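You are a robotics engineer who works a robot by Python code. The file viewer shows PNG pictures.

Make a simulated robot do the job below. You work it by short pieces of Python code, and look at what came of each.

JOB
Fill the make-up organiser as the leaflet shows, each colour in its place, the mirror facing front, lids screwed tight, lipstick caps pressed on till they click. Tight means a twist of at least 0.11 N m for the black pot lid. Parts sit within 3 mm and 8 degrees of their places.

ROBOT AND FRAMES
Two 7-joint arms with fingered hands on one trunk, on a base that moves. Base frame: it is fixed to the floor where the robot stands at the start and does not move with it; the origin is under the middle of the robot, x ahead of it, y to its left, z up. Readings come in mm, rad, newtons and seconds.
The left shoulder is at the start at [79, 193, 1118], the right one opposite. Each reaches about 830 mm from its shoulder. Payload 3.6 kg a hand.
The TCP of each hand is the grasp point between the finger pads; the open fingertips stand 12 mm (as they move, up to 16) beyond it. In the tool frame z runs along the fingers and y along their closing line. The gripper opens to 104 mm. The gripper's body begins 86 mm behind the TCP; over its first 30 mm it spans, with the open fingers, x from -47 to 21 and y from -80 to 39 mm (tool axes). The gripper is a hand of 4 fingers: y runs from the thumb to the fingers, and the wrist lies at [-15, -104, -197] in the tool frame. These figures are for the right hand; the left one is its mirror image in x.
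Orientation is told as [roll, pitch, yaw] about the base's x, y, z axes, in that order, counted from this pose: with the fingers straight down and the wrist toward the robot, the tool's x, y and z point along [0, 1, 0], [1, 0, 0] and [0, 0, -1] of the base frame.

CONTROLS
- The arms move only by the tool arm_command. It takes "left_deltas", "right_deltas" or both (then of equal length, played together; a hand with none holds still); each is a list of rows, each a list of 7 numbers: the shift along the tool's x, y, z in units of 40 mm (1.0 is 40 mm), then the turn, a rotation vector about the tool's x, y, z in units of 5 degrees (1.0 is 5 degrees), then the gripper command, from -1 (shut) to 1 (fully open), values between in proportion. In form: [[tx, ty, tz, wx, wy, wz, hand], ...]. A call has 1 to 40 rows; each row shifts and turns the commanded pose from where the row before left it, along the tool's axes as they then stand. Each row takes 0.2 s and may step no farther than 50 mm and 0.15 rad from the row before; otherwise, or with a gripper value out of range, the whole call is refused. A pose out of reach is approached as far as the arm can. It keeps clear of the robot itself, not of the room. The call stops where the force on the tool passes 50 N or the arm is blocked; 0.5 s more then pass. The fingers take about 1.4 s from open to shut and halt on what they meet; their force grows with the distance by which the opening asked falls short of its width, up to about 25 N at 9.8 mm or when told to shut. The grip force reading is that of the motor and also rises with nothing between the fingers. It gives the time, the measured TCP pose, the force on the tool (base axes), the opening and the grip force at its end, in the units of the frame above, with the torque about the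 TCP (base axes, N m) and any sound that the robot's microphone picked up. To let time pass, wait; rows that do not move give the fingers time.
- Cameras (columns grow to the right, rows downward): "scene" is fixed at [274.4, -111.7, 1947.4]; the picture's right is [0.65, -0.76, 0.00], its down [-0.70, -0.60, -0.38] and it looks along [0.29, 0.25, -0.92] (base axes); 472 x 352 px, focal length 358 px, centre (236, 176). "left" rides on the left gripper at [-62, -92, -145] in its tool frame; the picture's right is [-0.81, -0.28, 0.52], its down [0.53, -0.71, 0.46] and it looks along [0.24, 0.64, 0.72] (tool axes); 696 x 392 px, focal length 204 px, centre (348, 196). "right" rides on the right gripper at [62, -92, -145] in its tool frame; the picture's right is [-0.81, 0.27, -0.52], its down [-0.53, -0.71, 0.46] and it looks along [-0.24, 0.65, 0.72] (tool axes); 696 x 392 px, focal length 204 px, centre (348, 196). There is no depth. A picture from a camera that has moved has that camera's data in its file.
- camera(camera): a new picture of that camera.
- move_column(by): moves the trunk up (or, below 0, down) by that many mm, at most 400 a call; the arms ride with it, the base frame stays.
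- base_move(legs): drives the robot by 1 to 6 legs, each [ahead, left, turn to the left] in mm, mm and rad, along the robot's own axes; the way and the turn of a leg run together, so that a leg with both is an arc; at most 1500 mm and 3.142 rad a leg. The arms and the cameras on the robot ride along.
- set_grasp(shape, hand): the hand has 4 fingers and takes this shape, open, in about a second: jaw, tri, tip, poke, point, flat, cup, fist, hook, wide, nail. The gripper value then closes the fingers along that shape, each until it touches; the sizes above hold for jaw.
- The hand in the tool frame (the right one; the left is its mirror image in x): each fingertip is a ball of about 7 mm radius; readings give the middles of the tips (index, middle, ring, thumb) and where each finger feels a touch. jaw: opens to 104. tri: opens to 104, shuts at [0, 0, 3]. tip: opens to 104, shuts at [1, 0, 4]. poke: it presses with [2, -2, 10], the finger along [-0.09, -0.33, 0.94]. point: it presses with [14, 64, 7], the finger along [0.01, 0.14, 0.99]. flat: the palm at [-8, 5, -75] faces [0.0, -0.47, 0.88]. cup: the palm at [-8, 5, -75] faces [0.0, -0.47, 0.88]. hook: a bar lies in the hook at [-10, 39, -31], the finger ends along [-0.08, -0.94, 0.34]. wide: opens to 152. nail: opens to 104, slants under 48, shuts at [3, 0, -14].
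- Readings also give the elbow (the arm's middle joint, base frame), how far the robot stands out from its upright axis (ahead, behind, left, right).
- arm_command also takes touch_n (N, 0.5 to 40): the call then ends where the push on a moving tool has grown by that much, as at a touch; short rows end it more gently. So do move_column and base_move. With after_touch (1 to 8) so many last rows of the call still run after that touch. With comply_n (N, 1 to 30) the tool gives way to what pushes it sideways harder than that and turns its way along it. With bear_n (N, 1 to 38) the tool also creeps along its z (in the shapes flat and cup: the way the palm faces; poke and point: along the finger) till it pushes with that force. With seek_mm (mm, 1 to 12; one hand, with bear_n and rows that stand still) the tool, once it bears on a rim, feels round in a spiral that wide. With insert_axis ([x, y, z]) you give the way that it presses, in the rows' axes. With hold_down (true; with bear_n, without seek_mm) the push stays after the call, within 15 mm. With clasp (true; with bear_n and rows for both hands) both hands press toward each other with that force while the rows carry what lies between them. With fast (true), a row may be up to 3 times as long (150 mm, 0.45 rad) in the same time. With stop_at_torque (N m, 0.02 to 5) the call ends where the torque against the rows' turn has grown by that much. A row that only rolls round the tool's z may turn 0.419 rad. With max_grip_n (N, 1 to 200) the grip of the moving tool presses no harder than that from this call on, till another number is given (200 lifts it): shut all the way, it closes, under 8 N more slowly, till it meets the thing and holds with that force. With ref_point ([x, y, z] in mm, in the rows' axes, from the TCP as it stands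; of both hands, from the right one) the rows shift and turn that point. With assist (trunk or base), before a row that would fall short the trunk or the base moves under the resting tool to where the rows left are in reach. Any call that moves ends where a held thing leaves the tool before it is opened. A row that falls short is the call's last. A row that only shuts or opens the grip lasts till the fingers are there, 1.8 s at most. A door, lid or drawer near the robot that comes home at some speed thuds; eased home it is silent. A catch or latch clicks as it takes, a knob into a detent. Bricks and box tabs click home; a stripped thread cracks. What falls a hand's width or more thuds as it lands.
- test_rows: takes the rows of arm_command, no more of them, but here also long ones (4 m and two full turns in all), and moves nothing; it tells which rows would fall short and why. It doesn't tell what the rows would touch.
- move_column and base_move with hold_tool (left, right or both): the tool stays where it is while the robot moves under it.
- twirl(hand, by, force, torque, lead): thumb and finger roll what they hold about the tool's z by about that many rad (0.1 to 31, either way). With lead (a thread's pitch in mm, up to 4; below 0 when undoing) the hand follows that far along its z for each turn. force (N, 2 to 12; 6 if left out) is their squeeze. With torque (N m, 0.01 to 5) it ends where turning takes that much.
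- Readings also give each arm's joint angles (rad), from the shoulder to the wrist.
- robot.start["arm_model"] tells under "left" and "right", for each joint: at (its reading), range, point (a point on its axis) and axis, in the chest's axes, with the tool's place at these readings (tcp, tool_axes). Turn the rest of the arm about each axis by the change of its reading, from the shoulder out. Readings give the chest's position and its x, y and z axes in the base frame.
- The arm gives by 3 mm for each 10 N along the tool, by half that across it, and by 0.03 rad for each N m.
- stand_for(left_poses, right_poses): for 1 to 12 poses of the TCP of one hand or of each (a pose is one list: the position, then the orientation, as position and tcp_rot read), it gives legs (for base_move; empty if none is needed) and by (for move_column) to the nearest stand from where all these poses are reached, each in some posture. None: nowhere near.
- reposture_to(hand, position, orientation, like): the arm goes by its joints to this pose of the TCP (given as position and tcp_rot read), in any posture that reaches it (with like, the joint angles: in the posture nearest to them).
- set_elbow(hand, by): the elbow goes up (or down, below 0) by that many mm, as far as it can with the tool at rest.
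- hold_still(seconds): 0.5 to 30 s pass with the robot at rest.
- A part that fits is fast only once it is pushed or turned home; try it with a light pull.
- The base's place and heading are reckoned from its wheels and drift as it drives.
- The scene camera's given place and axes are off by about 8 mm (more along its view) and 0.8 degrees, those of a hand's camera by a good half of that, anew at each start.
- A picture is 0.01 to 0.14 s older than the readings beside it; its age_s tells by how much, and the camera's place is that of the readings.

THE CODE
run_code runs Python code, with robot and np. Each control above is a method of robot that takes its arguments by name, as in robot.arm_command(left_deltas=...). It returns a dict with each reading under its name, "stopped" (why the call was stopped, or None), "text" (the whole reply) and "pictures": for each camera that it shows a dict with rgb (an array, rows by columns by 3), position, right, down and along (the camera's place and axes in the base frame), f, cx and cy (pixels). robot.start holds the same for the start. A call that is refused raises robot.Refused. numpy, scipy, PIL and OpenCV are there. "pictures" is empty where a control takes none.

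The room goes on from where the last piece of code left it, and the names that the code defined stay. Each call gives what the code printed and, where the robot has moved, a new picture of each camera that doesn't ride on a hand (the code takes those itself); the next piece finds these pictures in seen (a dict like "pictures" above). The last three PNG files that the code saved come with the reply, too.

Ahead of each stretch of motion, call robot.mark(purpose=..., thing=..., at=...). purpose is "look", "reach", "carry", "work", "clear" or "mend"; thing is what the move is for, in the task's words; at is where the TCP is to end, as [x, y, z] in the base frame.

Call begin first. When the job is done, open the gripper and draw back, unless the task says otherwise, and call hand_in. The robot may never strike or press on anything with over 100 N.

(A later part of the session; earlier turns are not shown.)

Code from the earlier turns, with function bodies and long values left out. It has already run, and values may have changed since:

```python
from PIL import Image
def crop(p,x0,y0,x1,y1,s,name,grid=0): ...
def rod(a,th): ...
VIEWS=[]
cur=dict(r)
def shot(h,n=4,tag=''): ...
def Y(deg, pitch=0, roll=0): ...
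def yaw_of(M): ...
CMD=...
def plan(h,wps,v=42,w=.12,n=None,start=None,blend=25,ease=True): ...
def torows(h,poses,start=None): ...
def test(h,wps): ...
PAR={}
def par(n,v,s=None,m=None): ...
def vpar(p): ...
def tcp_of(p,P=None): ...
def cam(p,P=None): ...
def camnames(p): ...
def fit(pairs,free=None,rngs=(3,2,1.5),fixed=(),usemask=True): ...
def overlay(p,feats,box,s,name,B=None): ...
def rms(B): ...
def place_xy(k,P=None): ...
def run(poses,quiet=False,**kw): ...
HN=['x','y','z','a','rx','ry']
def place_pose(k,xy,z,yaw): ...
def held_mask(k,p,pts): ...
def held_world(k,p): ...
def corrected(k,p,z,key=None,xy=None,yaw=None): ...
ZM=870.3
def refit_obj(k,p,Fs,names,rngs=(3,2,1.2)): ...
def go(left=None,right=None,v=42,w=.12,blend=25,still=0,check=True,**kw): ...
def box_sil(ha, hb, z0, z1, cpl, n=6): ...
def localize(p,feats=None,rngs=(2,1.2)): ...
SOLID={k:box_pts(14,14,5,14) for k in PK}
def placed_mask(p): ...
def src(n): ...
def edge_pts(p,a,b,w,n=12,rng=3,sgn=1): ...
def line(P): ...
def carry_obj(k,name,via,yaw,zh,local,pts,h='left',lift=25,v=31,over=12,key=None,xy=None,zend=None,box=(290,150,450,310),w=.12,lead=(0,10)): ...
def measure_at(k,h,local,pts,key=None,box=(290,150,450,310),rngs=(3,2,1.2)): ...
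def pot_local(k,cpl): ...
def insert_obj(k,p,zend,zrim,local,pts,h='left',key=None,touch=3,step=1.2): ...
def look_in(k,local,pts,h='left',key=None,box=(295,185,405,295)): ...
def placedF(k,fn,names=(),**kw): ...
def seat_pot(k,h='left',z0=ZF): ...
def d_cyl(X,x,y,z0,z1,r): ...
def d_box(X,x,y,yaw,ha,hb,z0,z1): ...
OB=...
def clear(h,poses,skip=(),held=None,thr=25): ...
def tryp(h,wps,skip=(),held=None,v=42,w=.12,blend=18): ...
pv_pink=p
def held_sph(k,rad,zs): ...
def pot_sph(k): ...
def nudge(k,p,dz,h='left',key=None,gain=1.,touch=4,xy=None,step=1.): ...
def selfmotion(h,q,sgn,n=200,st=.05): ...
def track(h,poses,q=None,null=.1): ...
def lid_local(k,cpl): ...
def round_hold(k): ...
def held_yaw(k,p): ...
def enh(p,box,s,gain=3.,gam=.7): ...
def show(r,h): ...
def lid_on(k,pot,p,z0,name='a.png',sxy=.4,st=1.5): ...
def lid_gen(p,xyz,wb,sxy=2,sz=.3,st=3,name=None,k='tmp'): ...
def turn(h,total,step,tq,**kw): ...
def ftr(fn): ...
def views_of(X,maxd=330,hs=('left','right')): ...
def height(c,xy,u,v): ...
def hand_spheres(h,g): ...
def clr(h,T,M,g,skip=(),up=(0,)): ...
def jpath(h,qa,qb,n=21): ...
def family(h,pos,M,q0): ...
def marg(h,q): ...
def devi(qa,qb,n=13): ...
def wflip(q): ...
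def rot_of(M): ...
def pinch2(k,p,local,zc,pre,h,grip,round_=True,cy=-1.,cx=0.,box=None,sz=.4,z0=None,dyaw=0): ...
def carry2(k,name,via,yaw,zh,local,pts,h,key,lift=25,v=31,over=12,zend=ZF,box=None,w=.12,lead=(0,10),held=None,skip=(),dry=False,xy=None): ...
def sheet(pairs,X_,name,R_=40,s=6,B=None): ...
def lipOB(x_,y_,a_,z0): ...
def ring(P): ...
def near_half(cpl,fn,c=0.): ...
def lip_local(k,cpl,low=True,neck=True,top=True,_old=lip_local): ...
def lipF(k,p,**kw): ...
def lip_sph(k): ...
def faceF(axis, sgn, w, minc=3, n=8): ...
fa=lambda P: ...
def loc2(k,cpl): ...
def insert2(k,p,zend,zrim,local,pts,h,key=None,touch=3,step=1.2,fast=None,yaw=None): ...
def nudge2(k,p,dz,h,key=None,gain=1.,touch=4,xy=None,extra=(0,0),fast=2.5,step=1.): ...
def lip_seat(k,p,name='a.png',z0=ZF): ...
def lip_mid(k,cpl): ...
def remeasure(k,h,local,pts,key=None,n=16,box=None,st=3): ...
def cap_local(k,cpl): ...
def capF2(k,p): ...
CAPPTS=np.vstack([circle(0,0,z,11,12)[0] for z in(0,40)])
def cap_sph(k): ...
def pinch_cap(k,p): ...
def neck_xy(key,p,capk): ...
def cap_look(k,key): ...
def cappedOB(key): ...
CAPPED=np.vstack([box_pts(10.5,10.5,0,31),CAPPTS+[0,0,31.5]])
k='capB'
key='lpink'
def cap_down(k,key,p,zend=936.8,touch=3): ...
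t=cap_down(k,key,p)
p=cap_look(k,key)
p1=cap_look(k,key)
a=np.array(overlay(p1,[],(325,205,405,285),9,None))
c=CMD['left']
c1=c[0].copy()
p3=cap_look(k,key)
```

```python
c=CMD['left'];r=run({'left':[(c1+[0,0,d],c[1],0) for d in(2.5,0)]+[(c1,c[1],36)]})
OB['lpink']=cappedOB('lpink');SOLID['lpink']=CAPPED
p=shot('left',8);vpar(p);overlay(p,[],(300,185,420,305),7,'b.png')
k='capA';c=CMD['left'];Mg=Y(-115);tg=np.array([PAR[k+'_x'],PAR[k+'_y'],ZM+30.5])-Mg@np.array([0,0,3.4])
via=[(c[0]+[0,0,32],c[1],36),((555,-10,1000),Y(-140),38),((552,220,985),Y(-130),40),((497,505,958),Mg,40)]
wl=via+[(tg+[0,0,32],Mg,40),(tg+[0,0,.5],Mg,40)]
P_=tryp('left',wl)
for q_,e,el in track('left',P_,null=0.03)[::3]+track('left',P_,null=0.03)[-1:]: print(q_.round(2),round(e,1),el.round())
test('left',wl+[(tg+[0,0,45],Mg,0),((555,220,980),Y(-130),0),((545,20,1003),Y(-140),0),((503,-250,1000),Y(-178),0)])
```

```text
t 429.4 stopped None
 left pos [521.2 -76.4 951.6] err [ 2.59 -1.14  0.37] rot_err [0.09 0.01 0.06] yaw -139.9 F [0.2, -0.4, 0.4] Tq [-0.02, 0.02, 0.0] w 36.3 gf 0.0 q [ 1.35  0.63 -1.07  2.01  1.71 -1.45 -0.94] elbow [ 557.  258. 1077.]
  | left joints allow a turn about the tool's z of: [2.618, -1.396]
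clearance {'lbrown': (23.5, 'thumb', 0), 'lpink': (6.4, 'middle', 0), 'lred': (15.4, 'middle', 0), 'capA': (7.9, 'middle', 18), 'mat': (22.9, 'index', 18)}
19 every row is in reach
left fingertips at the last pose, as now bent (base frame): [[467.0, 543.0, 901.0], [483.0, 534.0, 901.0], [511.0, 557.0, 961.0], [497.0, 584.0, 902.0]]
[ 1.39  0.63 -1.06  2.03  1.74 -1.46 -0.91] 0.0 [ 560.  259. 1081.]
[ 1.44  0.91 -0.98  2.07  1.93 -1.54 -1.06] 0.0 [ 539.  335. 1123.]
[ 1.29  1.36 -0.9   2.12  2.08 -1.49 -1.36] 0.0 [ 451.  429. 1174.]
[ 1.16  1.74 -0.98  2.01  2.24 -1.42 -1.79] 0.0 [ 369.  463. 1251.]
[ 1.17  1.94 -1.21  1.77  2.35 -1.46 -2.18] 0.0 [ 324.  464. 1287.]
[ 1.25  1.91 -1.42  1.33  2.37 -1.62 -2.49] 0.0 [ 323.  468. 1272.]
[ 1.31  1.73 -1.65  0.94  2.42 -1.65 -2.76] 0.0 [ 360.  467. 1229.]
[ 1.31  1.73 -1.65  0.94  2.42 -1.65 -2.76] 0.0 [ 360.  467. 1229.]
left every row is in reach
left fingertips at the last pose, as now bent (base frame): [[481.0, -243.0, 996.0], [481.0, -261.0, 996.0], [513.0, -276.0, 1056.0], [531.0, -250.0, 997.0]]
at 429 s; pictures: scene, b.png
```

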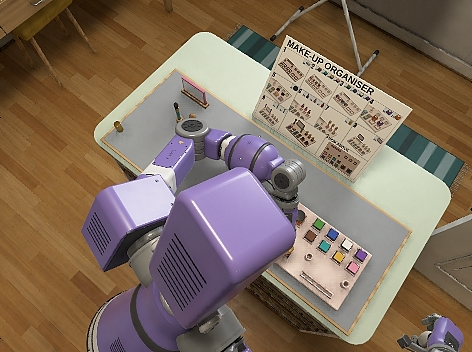

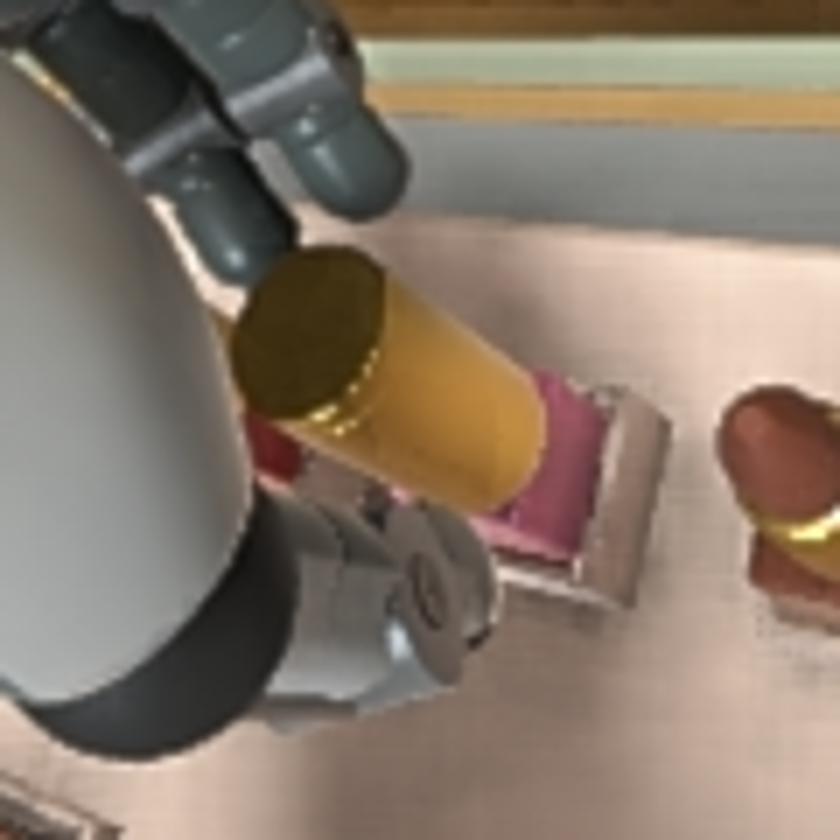

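```python
robot.mark(purpose='reach',thing='gold lipstick cap',at=list(tg))
r=go(left=wl,blend=18)
p=shot('left',10);vpar(p);Fs=capF2(k,p);B,sd=refit_obj(k,p,Fs,[k+'_x',k+'_y'],rngs=(5,4,3,2,1.2));T,M=tcp_of(p)
print([round(PAR[k+'_'+n],2) for n in'xy'],T,yaw_of(M),[len(b['idx']) for b in B],cur['left_fingertips'])
overlay(p,Fs,(300,185,410,295),9,'a.png',B)
```

```text
t 433.7 stopped None
 left pos [484.7 560.8 906.1] err [-2.03 -1.29  1.4 ] rot_err [-0.28  0.07  0.18] yaw -114.8 F [0.0, 0.4, -0.2] Tq [0.03, -0.02, 0.0] w 39.4 gf 0.1 q [ 1.05  1.73 -1.49  0.95  2.51 -1.62 -2.79] elbow [ 366.  464. 1240.]
  | left joints allow a turn about the tool's z of: [0.349, -2.967]
[np.float64(487.19), np.float64(561.8)] [484.97 560.92 905.66] -114.82632978260006 [31] [[-8.8, 26.1, 3.9], [9.1, 26.5, 3.6], [25.4, -6.9, -56.8], [0.1, -28.7, 3.2]]
at 434 s; pictures: scene, a.png
```

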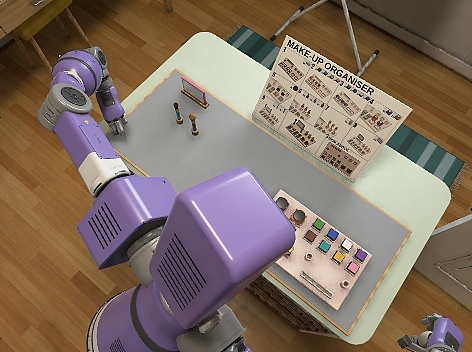

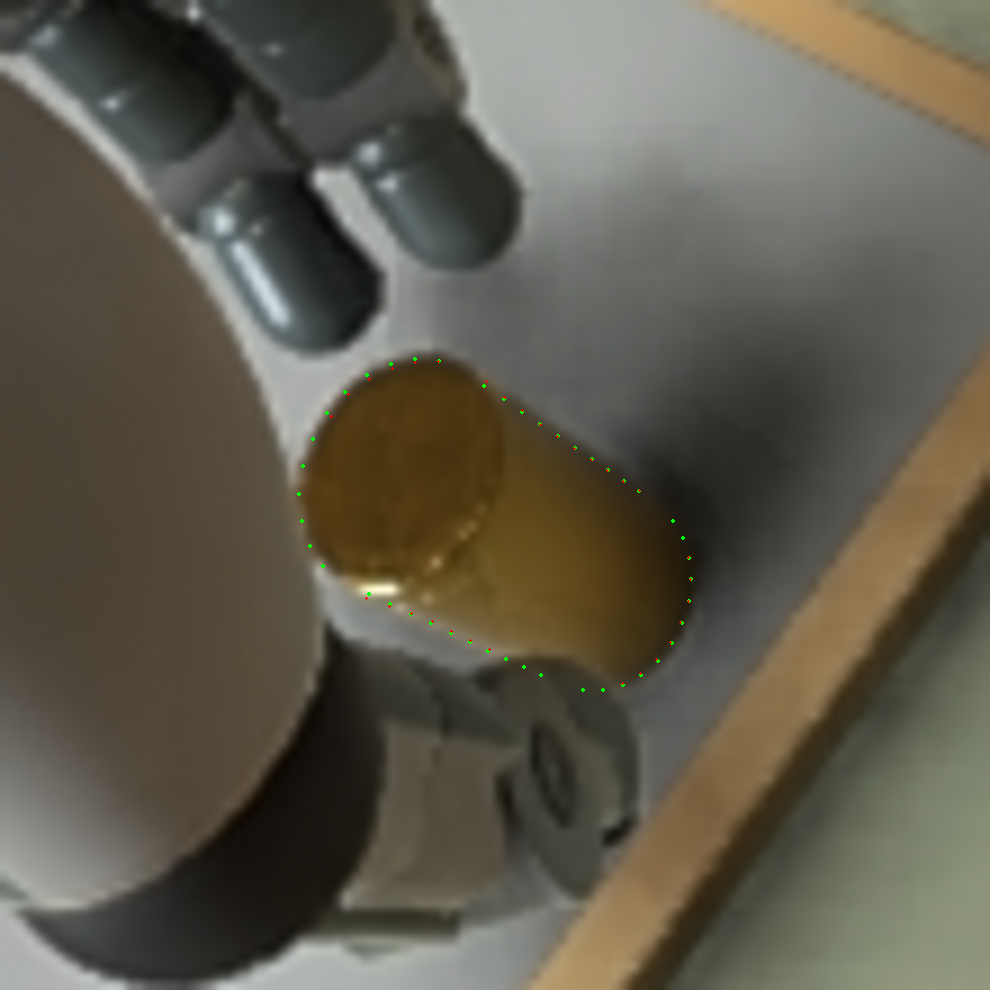

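```python
p=pinch_cap(k,p)
assert cur['left_grasp_force']>4 and 9<cur['left_grip_width']<22
key='lbrown';tp,Mp=place_pose(k,place_xy(key),954,-140)
via=[((498,505,950),Y(-118),0),((553,220,980),Y(-130),0),((540,40,1003),Mp,0)]
wp=[(CMD['left'][0]+[0,0,25],None,0)]+via+[(tp+[3,8,12],Mp,0),(tp,Mp,0)];P_=plan('left',wp,31,.12,blend=14)
t_=robot.test_rows(left_deltas=torows('left',P_+[(np.array([503,-250,1000.]),Y(-178),0)]))['text'];print(t_[:200]);assert 'every row is in reach' in t_
p=carry2(k,'gold lipstick cap',via,-140,954,cap_local,CAPPTS,'left',key,lift=25,over=12,lead=(3,8),held=cap_sph(k),zend=917)
```

```text
correction [ 2.23  0.9  -1.46]
t 435.7 stopped None
 left pos [488.4 561.8 904.2] err [-0.56 -1.19  0.96] rot_err [-0.24  0.17  0.18] yaw -114.8 F [0.6, -1.0, -0.2] Tq [-0.02, 0.0, -0.03] w 14.1 gf 18.4 q [ 1.05  1.72 -1.49  0.93  2.5  -1.62 -2.79] elbow [ 368.  466. 1237.]
  | left_touch: [[-7.1, 8.6, 4.5], [6.0, 10.2, 4.1], -, [0.8, -9.8, 2.0]]
  | left joints allow a turn about the tool's z of: [0.349, -2.967]
[[-8.7, 12.5, 4.1], [9.6, 14.3, 4.0], [25.5, -7.3, -63.0], [0.2, -15.1, 1.9]]
capA in hand: x 0.10(0.17) y -0.71(0.23) z 32.96(0.39) a 0.00(0.01) rx 0.48(0.28) ry 0.26(0.27) n 24 res 0.12
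capA in hand: x 0.18(0.20) y -1.11(0.24) z 33.03(0.40) a 0.00(0.01) rx 3.90(0.70) ry -0.68(0.61) n 27 res 0.07
every row is in reach
left fingertips at the last pose, as now bent (base frame): [[492.0, -243.0, 997.0], [491.0, -261.0, 997.0], [513.0, -276.0, 1063.0], [520.0, -251.0, 999.0]]
clearance {'mat': (1.7, 'held', 0), 'lbrown': (4.6, 'held', 21)}
22 every row is in reach
left fingertips at the last pose, as now bent (base frame): [[505.0, -27.0, 986.0], [515.0, -42.0, 986.0], [544.0, -37.0, 1050.0], [531.0, -16.0, 986.0]]
t 440.7 stopped None
 left pos [519.4 -25.4 989.1] err [ 0.95 -0.46  0.88] rot_err [-0.08  0.08  0.22] yaw -139.8 F [-0.5, 0.3, 0.2] Tq [0.01, -0.04, 0.01] w 13.1 gf 19.6 q [ 1.35  0.79 -0.96  2.11  1.86 -1.49 -0.97] elbow [ 544.  304. 1096.]
  | left_touch: [[-6.4, 8.0, 3.0], [7.0, 9.6, 4.0], -, [0.5, -9.7, 2.0]]
  | left joints allow a turn about the tool's z of: [2.618, -1.047]
{161: (78, 0.17)}
capA in hand: x 0.11(0.21) y -1.23(0.25) z 33.03(0.40) a 0.00(0.01) rx 3.70(0.73) ry -1.24(0.64) n 27 res 0.16
off from place [1.75 0.19]  z 955.4  yaw off 38.18 tilt [ 0.47 -0.04]
[1.35, 0.08, 0.75, -2.59, -2.56, 0.92] [[-9.8, 11.9, 4.1], [8.9, 13.1, 3.6], [25.5, -3.7, -65.4], [0.8, -14.6, 2.3]]
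at 441 s; pictures: scene, c.png, a.png
```

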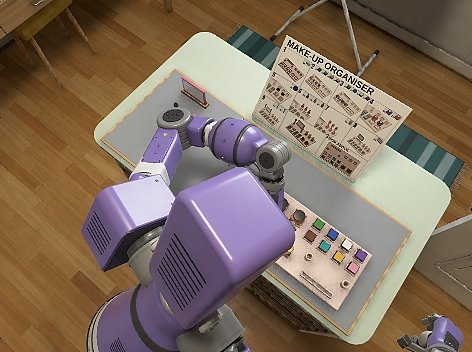

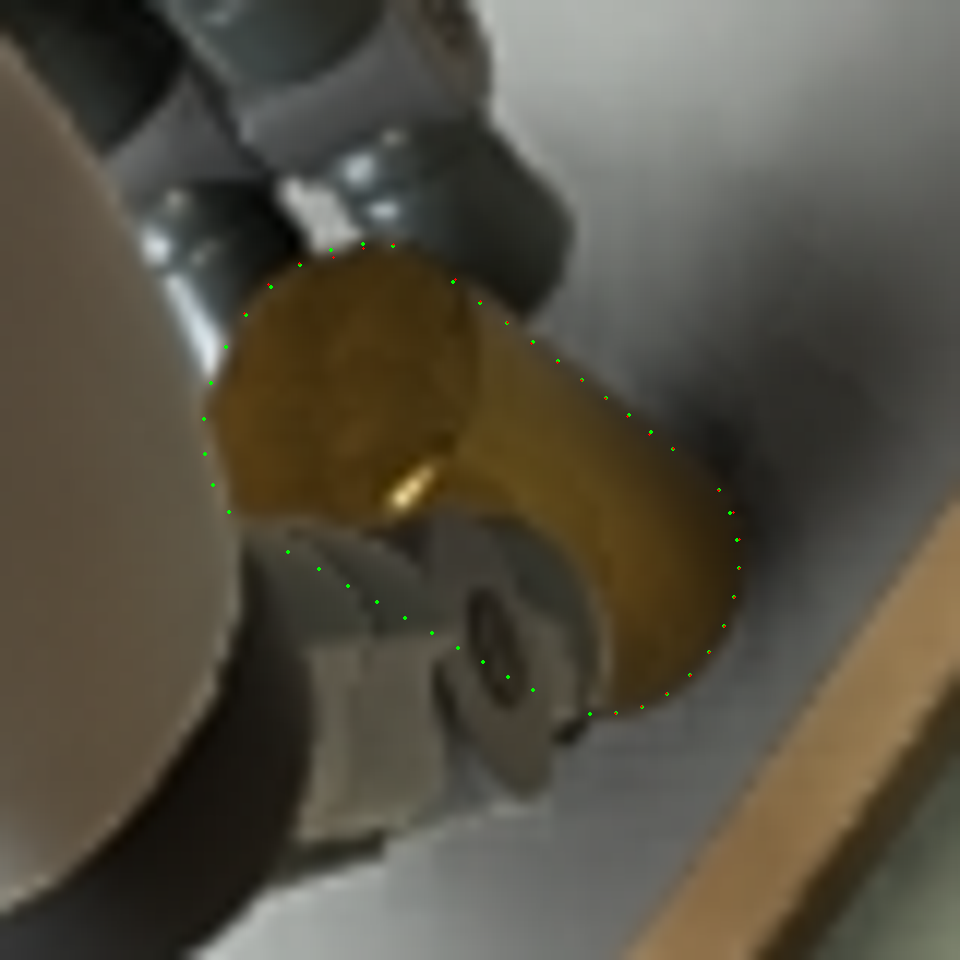

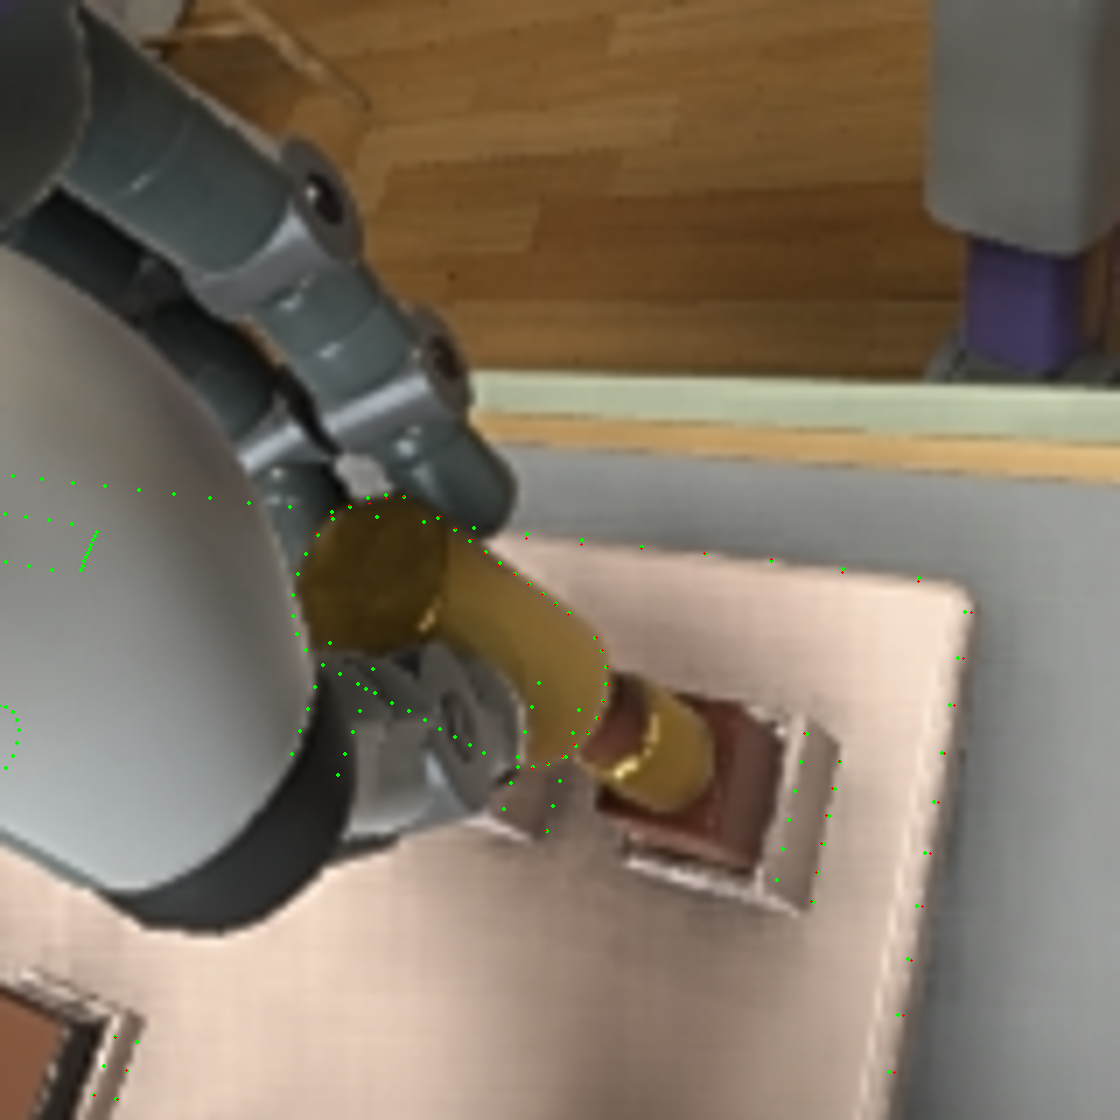

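```python
t=cap_down(k,key,p)
p=shot('left',8);vpar(p);p['xmask']=held_mask(k,p,CAPPTS)|placed_mask(p);B=localize(p);rms(B);X,W=held_world(k,p);print('by held pose',X[:2]-t,X[2])
keep={n:PAR[k+'_h'+n] for n in HN};p=cap_look(k,key);print(held_world(k,p)[0][:2]-t)
for n in HN: PAR[k+'_h'+n]=.6*keep[n]+.4*PAR[k+'_h'+n]
```

```text
lbrown neck top off [-0.09 -0.19] lean [1.05 0.09] z 885.2 [18, 15, 11, 13]
t 441.9 stopped None
 left pos [519.3 -27.2 970.1] err [ 2.93 -1.96  0.48] rot_err [-0.18 -0.17  0.26] yaw -139.8 F [0.0, 0.3, 0.5] Tq [0.0, -0.02, -0.03] w 13.1 gf 19.8 q [ 1.31  0.8  -0.98  2.12  1.81 -1.46 -0.99] elbow [ 539.  310. 1087.]
  | left_touch: [[-7.3, 8.1, 4.4], [6.4, 9.5, 4.3], -, [0.6, -9.8, 3.1]]
  | left joints allow a turn about the tool's z of: [2.793, -1.047]
{162: (110, 0.19)}
by held pose [-0.1  -0.75] 937.869090053493
{163: (110, 0.19)}
capA in hand: x -0.21(0.22) y -1.34(0.31) z 32.98(0.39) a 0.00(0.01) rx 3.74(0.73) ry -0.92(0.58) n 22 res 0.14
off from place [-0.3  -0.57]  z 937.9  yaw off 38.17 tilt [-0.53  0.36]
[-0.23 -0.44]
at 442 s; pictures: scene, b.png, a.png
```

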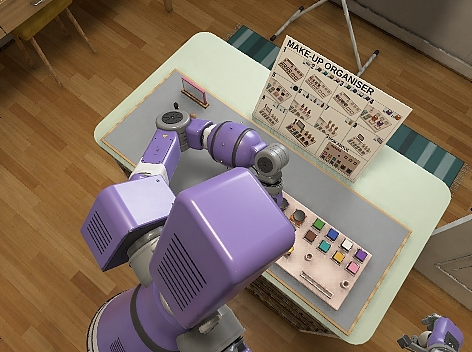

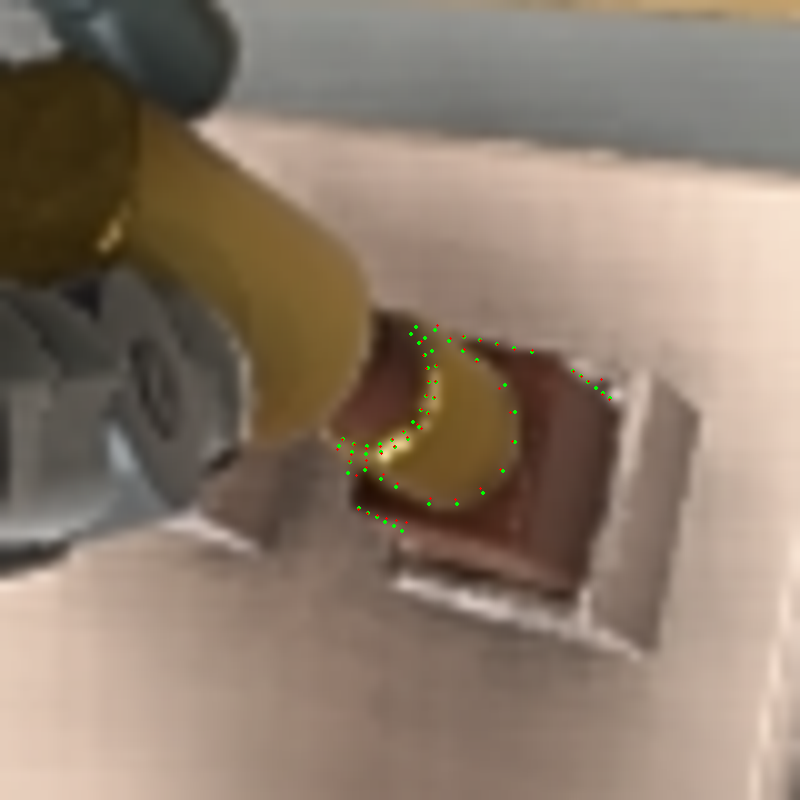

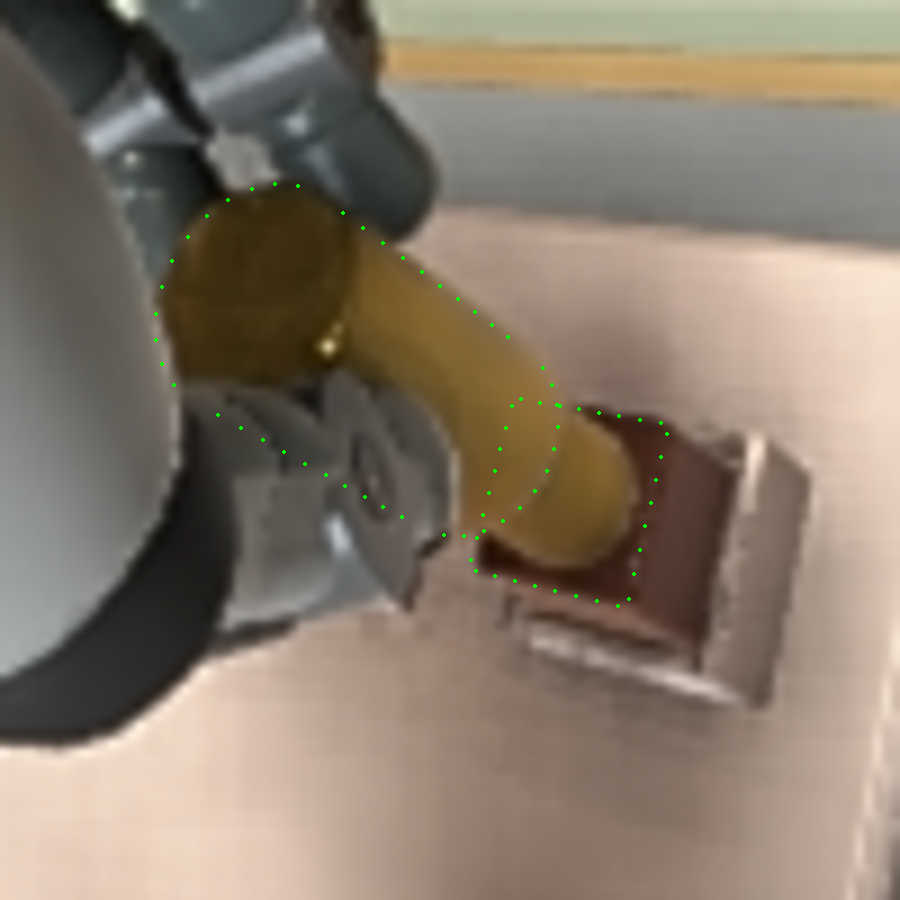

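```python
robot.mark(purpose='work',thing='gold lipstick cap',at=list(CMD['left'][0]-[0,0,20.5]))
r=nudge2(k,p,23.3,'left',key=key,xy=t,gain=1.,touch=6,fast=2.2,step=1.3)
p1=cap_look(k,key)
if 'snap' in r['text'] and held_world(k,p1)[0][2]<918.6:
    a=np.array(overlay(p1,[],(325,205,405,285),9,None))
    c=CMD['left'];c1=c[0]+[0,0,max(0,(cur['left_wrist_force'][2]-1.5)*.55)];r=run({'left':[(c1+[0,0,d],c[1],0) for d in(2.7,5.5)]})
    p3=cap_look(k,key);Image.fromarray(np.hstack([a,np.array(overlay(p3,[],(325,205,405,285),9,None))])).save('a.png')
```

```text
t 445.3 stopped stopped in row 14 (left hand): the force on the tool changed by as much as was asked; the commanded pose now lies on the row's line, as far along as the tool got
 left pos [518.5 -27.  951.5] err [ 1.98 -2.39  0.2 ] rot_err [ 0.06 -0.27  0.31] yaw -139.7 F [0.2, 0.5, 2.6] Tq [-0.01, -0.03, 0.0] w 12.8 gf 20.2 q [ 1.27  0.8  -0.99  2.11  1.77 -1.44 -1.03] elbow [ 533.  311. 1077.]
  | left_touch: [[-6.0, 8.4, 4.1], [7.5, 10.1, 3.6], -, [-0.1, -10.1, 2.9]]
  | left joints allow a turn about the tool's z of: [2.793, -1.047]
  | heard: snap
  | stopped in row 14 (left hand): the force on the tool changed by as much as was asked; the commanded pose now lies on the row's line, as far along as the tool got
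{164: (74, 0.29)}
capA in hand: x -0.43(0.20) y -1.78(0.24) z 32.93(0.40) a 0.00(0.01) rx 4.87(0.74) ry -2.03(0.65) n 26 res 0.12
off from place [-0.2   0.96]  z 917.9  yaw off 38.25 tilt [-0.73 -1.47]
t 445.9 stopped None
 left pos [516.9 -25.2 956.8] err [ 0.38 -0.59 -0.6 ] rot_err [-0.11 -0.26  0.14] yaw -139.9 F [-0.7, 1.8, -0.3] Tq [0.03, -0.03, 0.0] w 12.8 gf 20.4 q [ 1.28  0.8  -0.99  2.11  1.78 -1.45 -1.02] elbow [ 536.  310. 1080.]
  | left_touch: [[-5.5, 9.2, 4.1], [6.9, 10.4, 3.9], -, [0.4, -10.1, 3.6]]
  | left joints allow a turn about the tool's z of: [2.793, -1.047]
{165: (86, 0.23)}
capA in hand: x -0.30(0.20) y -1.85(0.25) z 32.88(0.40) a 0.00(0.01) rx 4.41(0.71) ry -1.62(0.61) n 25 res 0.12
off from place [-0.26  1.91]  z 923.5  yaw off 38.15 tilt [-0.55 -0.8 ]
at 446 s; pictures: scene, a.png
```

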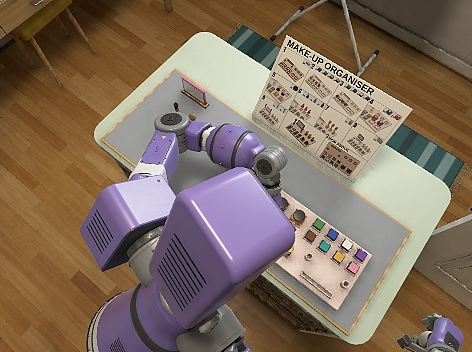

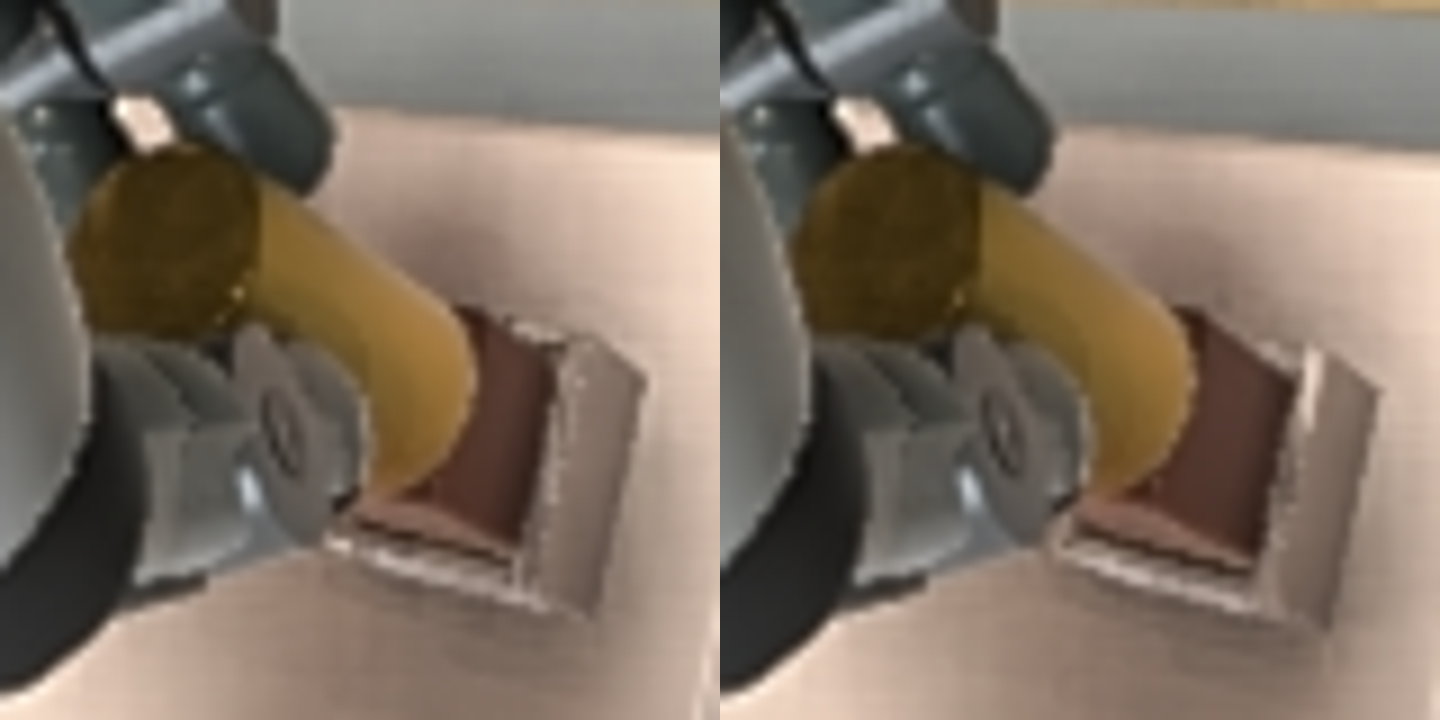

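```python
c=CMD['left'];r=run({'left':[(c1+[0,0,d],c[1],0) for d in(2.5,0)]+[(c1,c[1],36)]})
OB['lbrown']=cappedOB('lbrown');SOLID['lbrown']=CAPPED
p=shot('left',8);vpar(p);overlay(p,[],(300,185,420,305),5,'b.png')
print(views_of((748,452,930),420))
crop(pv_pink,315,40,525,200,6,'a.png',10)
crop(VIEWS[131],215,285,345,392,8,'c.png',10)
```

```text
t 447.7 stopped None
 left pos [517.5 -25.9 950.4] err [ 0.98 -1.29 -1.5 ] rot_err [-0.11 -0.26  0.14] yaw -139.9 F [0.2, 0.2, 0.3] Tq [-0.03, 0.01, 0.0] w 36.0 gf 0.1 q [ 1.27  0.8  -0.99  2.11  1.77 -1.44 -1.03] elbow [ 531.  311. 1083.]
  | left joints allow a turn about the tool's z of: [2.793, -1.047]
[(7, 'l', 392, (295, 359)), (77, 'l', 163, (473, 230)), (78, 'l', 114, (475, 185)), (79, 'l', 112, (477, 185)), (91, 'l', 147, (404, 124)), (92, 'l', 147, (404, 124)), (93, 'l', 150, (409, 119))]
at 448 s; pictures: scene, b.png, a.png, c.png
```

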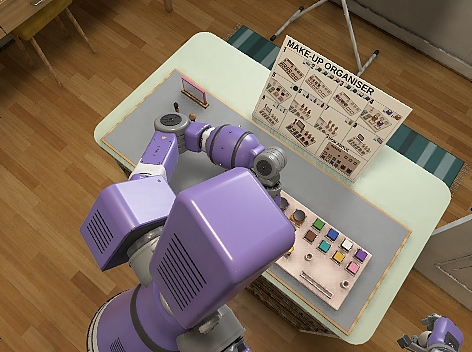

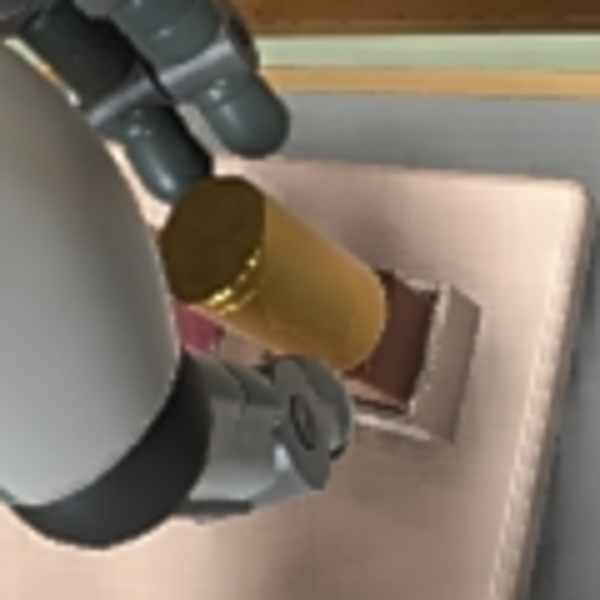

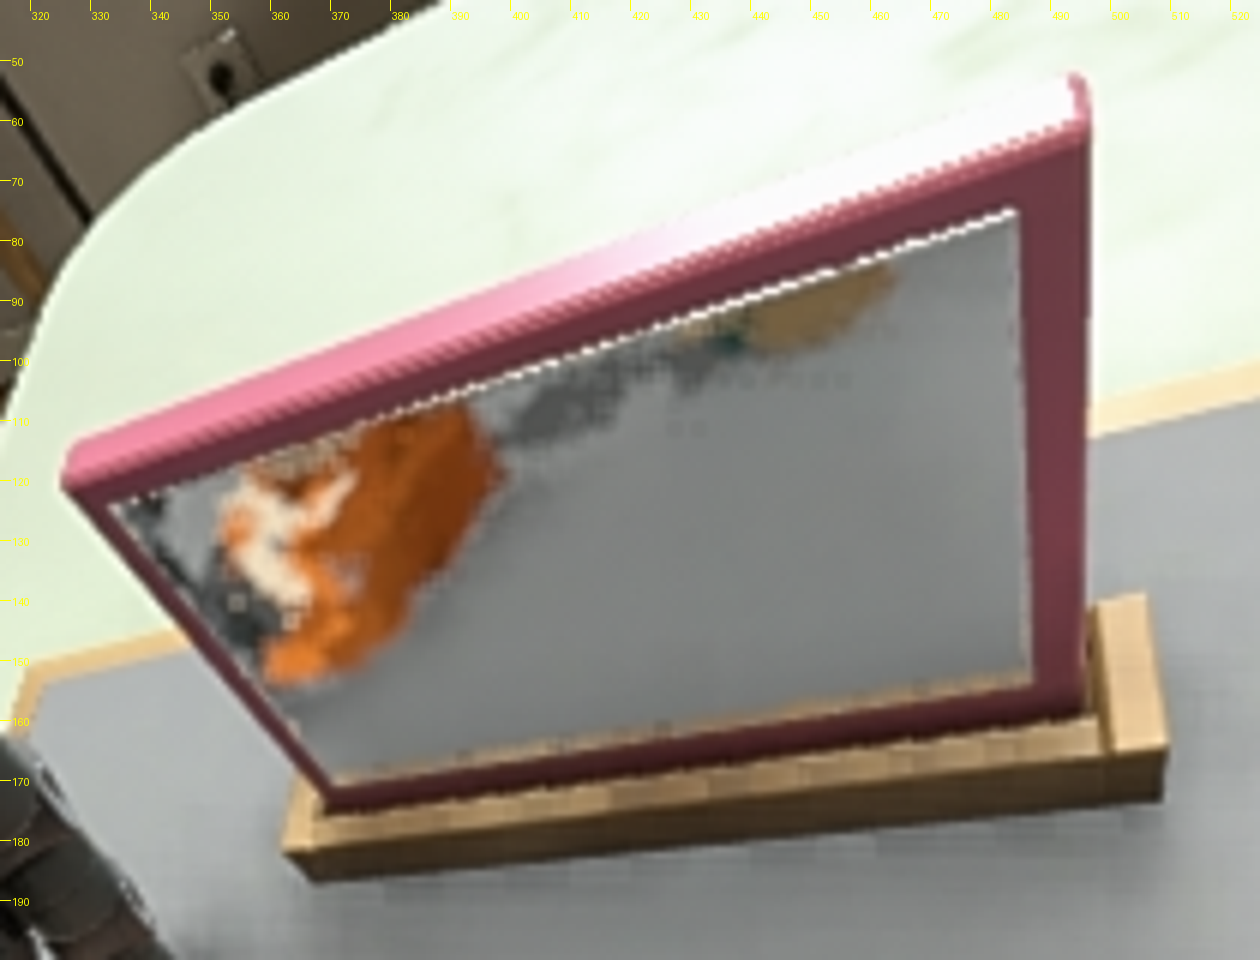

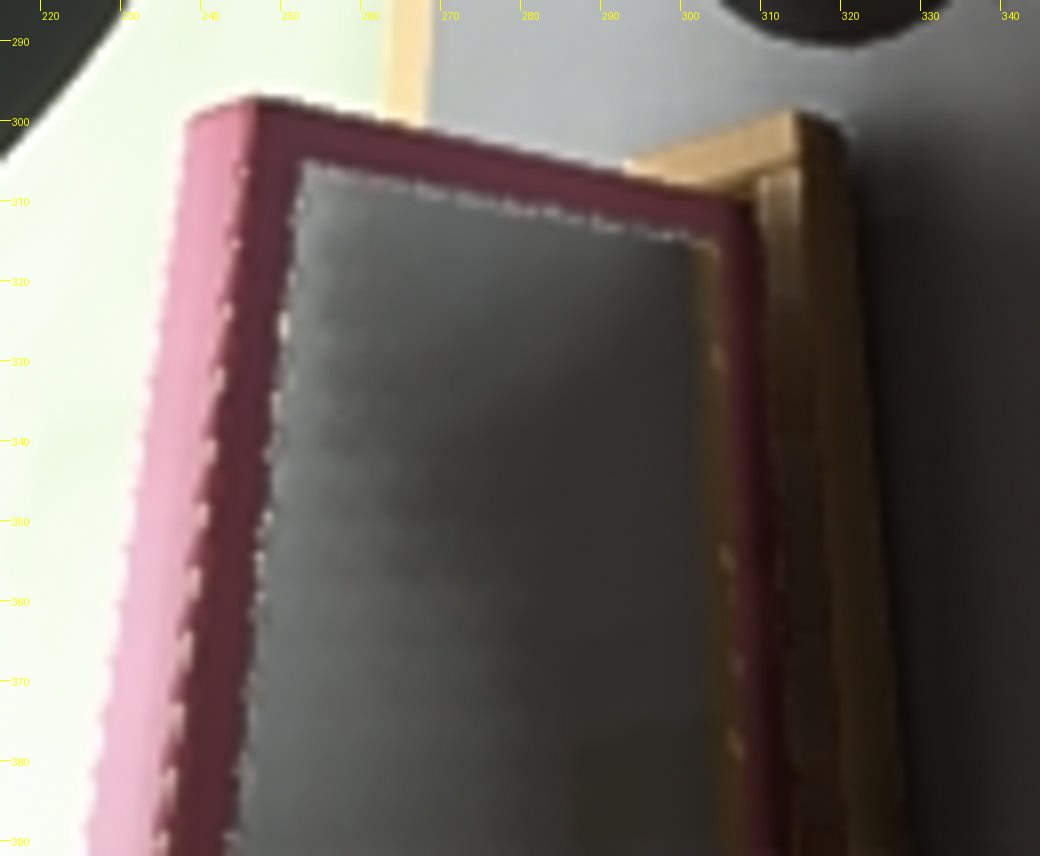

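```python
k='mirror'
par('mr_t',3.5,1);par('mr_w',50,2);par('mr_h',83.7,4);par('mg_w',46,3);par('mg_0',16,6);par('mg_1',79,4)
par(k+'_px',748.3,5);par(k+'_py',452,5);par(k+'_pz',ZM,.01);par(k+'_pa',3,3);par(k+'_prx',0,.3);par(k+'_pry',0,3)
MW=np.array([.8,-1.,.2])
def mir_local(k,cpl,zmin=16,glass=True):
    t0,w0,h0=PAR['mr_t'],PAR['mr_w'],PAR['mr_h'];X,Tn,O=box_sil(t0,w0,0.,h0,cpl,22);X=X.copy()
    for i in range(len(X)):
        if abs(Tn[i,1])>.5: X[i,1]*=1.3
        if abs(Tn[i,2])>.5: X[i,2]=h0/2+(X[i,2]-h0/2)*1.3
    kp=X[:,2]>=zmin;X,Tn,O=X[kp],Tn[kp],O[kp]
    out=[(lambda P:(X*np.array([P['mr_t']/t0,P['mr_w']/w0,P['mr_h']/h0])-O*.3,Tn,O),dict(w=MW,minc=3))]
    if glass and cpl[0]<0:
        def g(P,n=14):
            u=np.linspace(-.9,.9,n);x_=-P['mr_t']-.3;zc=(P['mg_0']+P['mg_1'])/2;hh=(P['mg_1']-P['mg_0'])/2;o=np.ones(n)
            X=np.vstack([np.c_[x_*o,u*P['mg_w'],o*P['mg_0']],np.c_[x_*o,u*P['mg_w'],o*P['mg_1']],np.c_[x_*o,o*P['mg_w'],zc+u*hh],np.c_[x_*o,-o*P['mg_w'],zc+u*hh]])
            return X,np.repeat([[0,1.,0],[0,1.,0],[0,0,1.],[0,0,1.]],n,0),np.repeat([[0,0,-1.],[0,0,1.],[0,1.,0],[0,-1.,0]],n,0)
        out.append((g,dict(w=-MW+.1,minc=3)))
    return out
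MN=['mr_t','mr_w','mr_h','mg_w','mg_0','mg_1']
def mirF(p,**kw):
    cpl=rod([0,0,1],np.radians(PAR[k+'_pa'])).T@(cam(p)['position']-[PAR[k+'_px'],PAR[k+'_py'],PAR[k+'_pz']]);return [placedF('mirror',fn,MN,**kw_) for fn,kw_ in mir_local('mirror',cpl,**kw)]
vs=[VIEWS[i] for i in(91,78,131,113)]
for rn in((6,5),(4,3),(2,1.2)):
    prs=[(v,mirF(v)) for v in vs]
    B,sd=fit([(v,F) for v,Fs in prs for F in Fs],free=[k+'_p'+n for n in('x','y','a','rx','ry')]+MN+[n for v in vs for n in camnames(v) if n[0]=='v'],rngs=rn,usemask=False)
print({n:(round(PAR[n],2),round(sd[n],2)) for n in sd if n[0]!='v'})
Image.fromarray(np.hstack([np.array(overlay(vs[0],prs[0][1],(315,40,525,200),4,None,B)),np.array(overlay(vs[2],prs[2][1],(215,264,345,392),5,None,B))])).save('a.png')
overlay(vs[1],prs[1][1],(340,60,696,330),4,'b.png',B)
```

```text
{'mirror_px': (np.float64(748.45), np.float64(0.46)), 'mirror_py': (np.float64(451.97), np.float64(0.23)), 'mirror_pa': (np.float64(2.16), np.float64(0.1)), 'mirror_prx': (np.float64(0.08), np.float64(0.09)), 'mirror_pry': (np.float64(0.03), np.float64(0.14)), 'mr_t': (np.float64(3.73), np.float64(0.07)), 'mr_w': (np.float64(49.2), np.float64(0.25)), 'mr_h': (np.float64(83.8), np.float64(0.48)), 'mg_w': (np.float64(44.7), np.float64(0.23)), 'mg_0': (np.float64(17.23), np.float64(0.8)), 'mg_1': (np.float64(79.46), np.float64(0.51))}
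at 448 s; pictures: a.png, b.png
```

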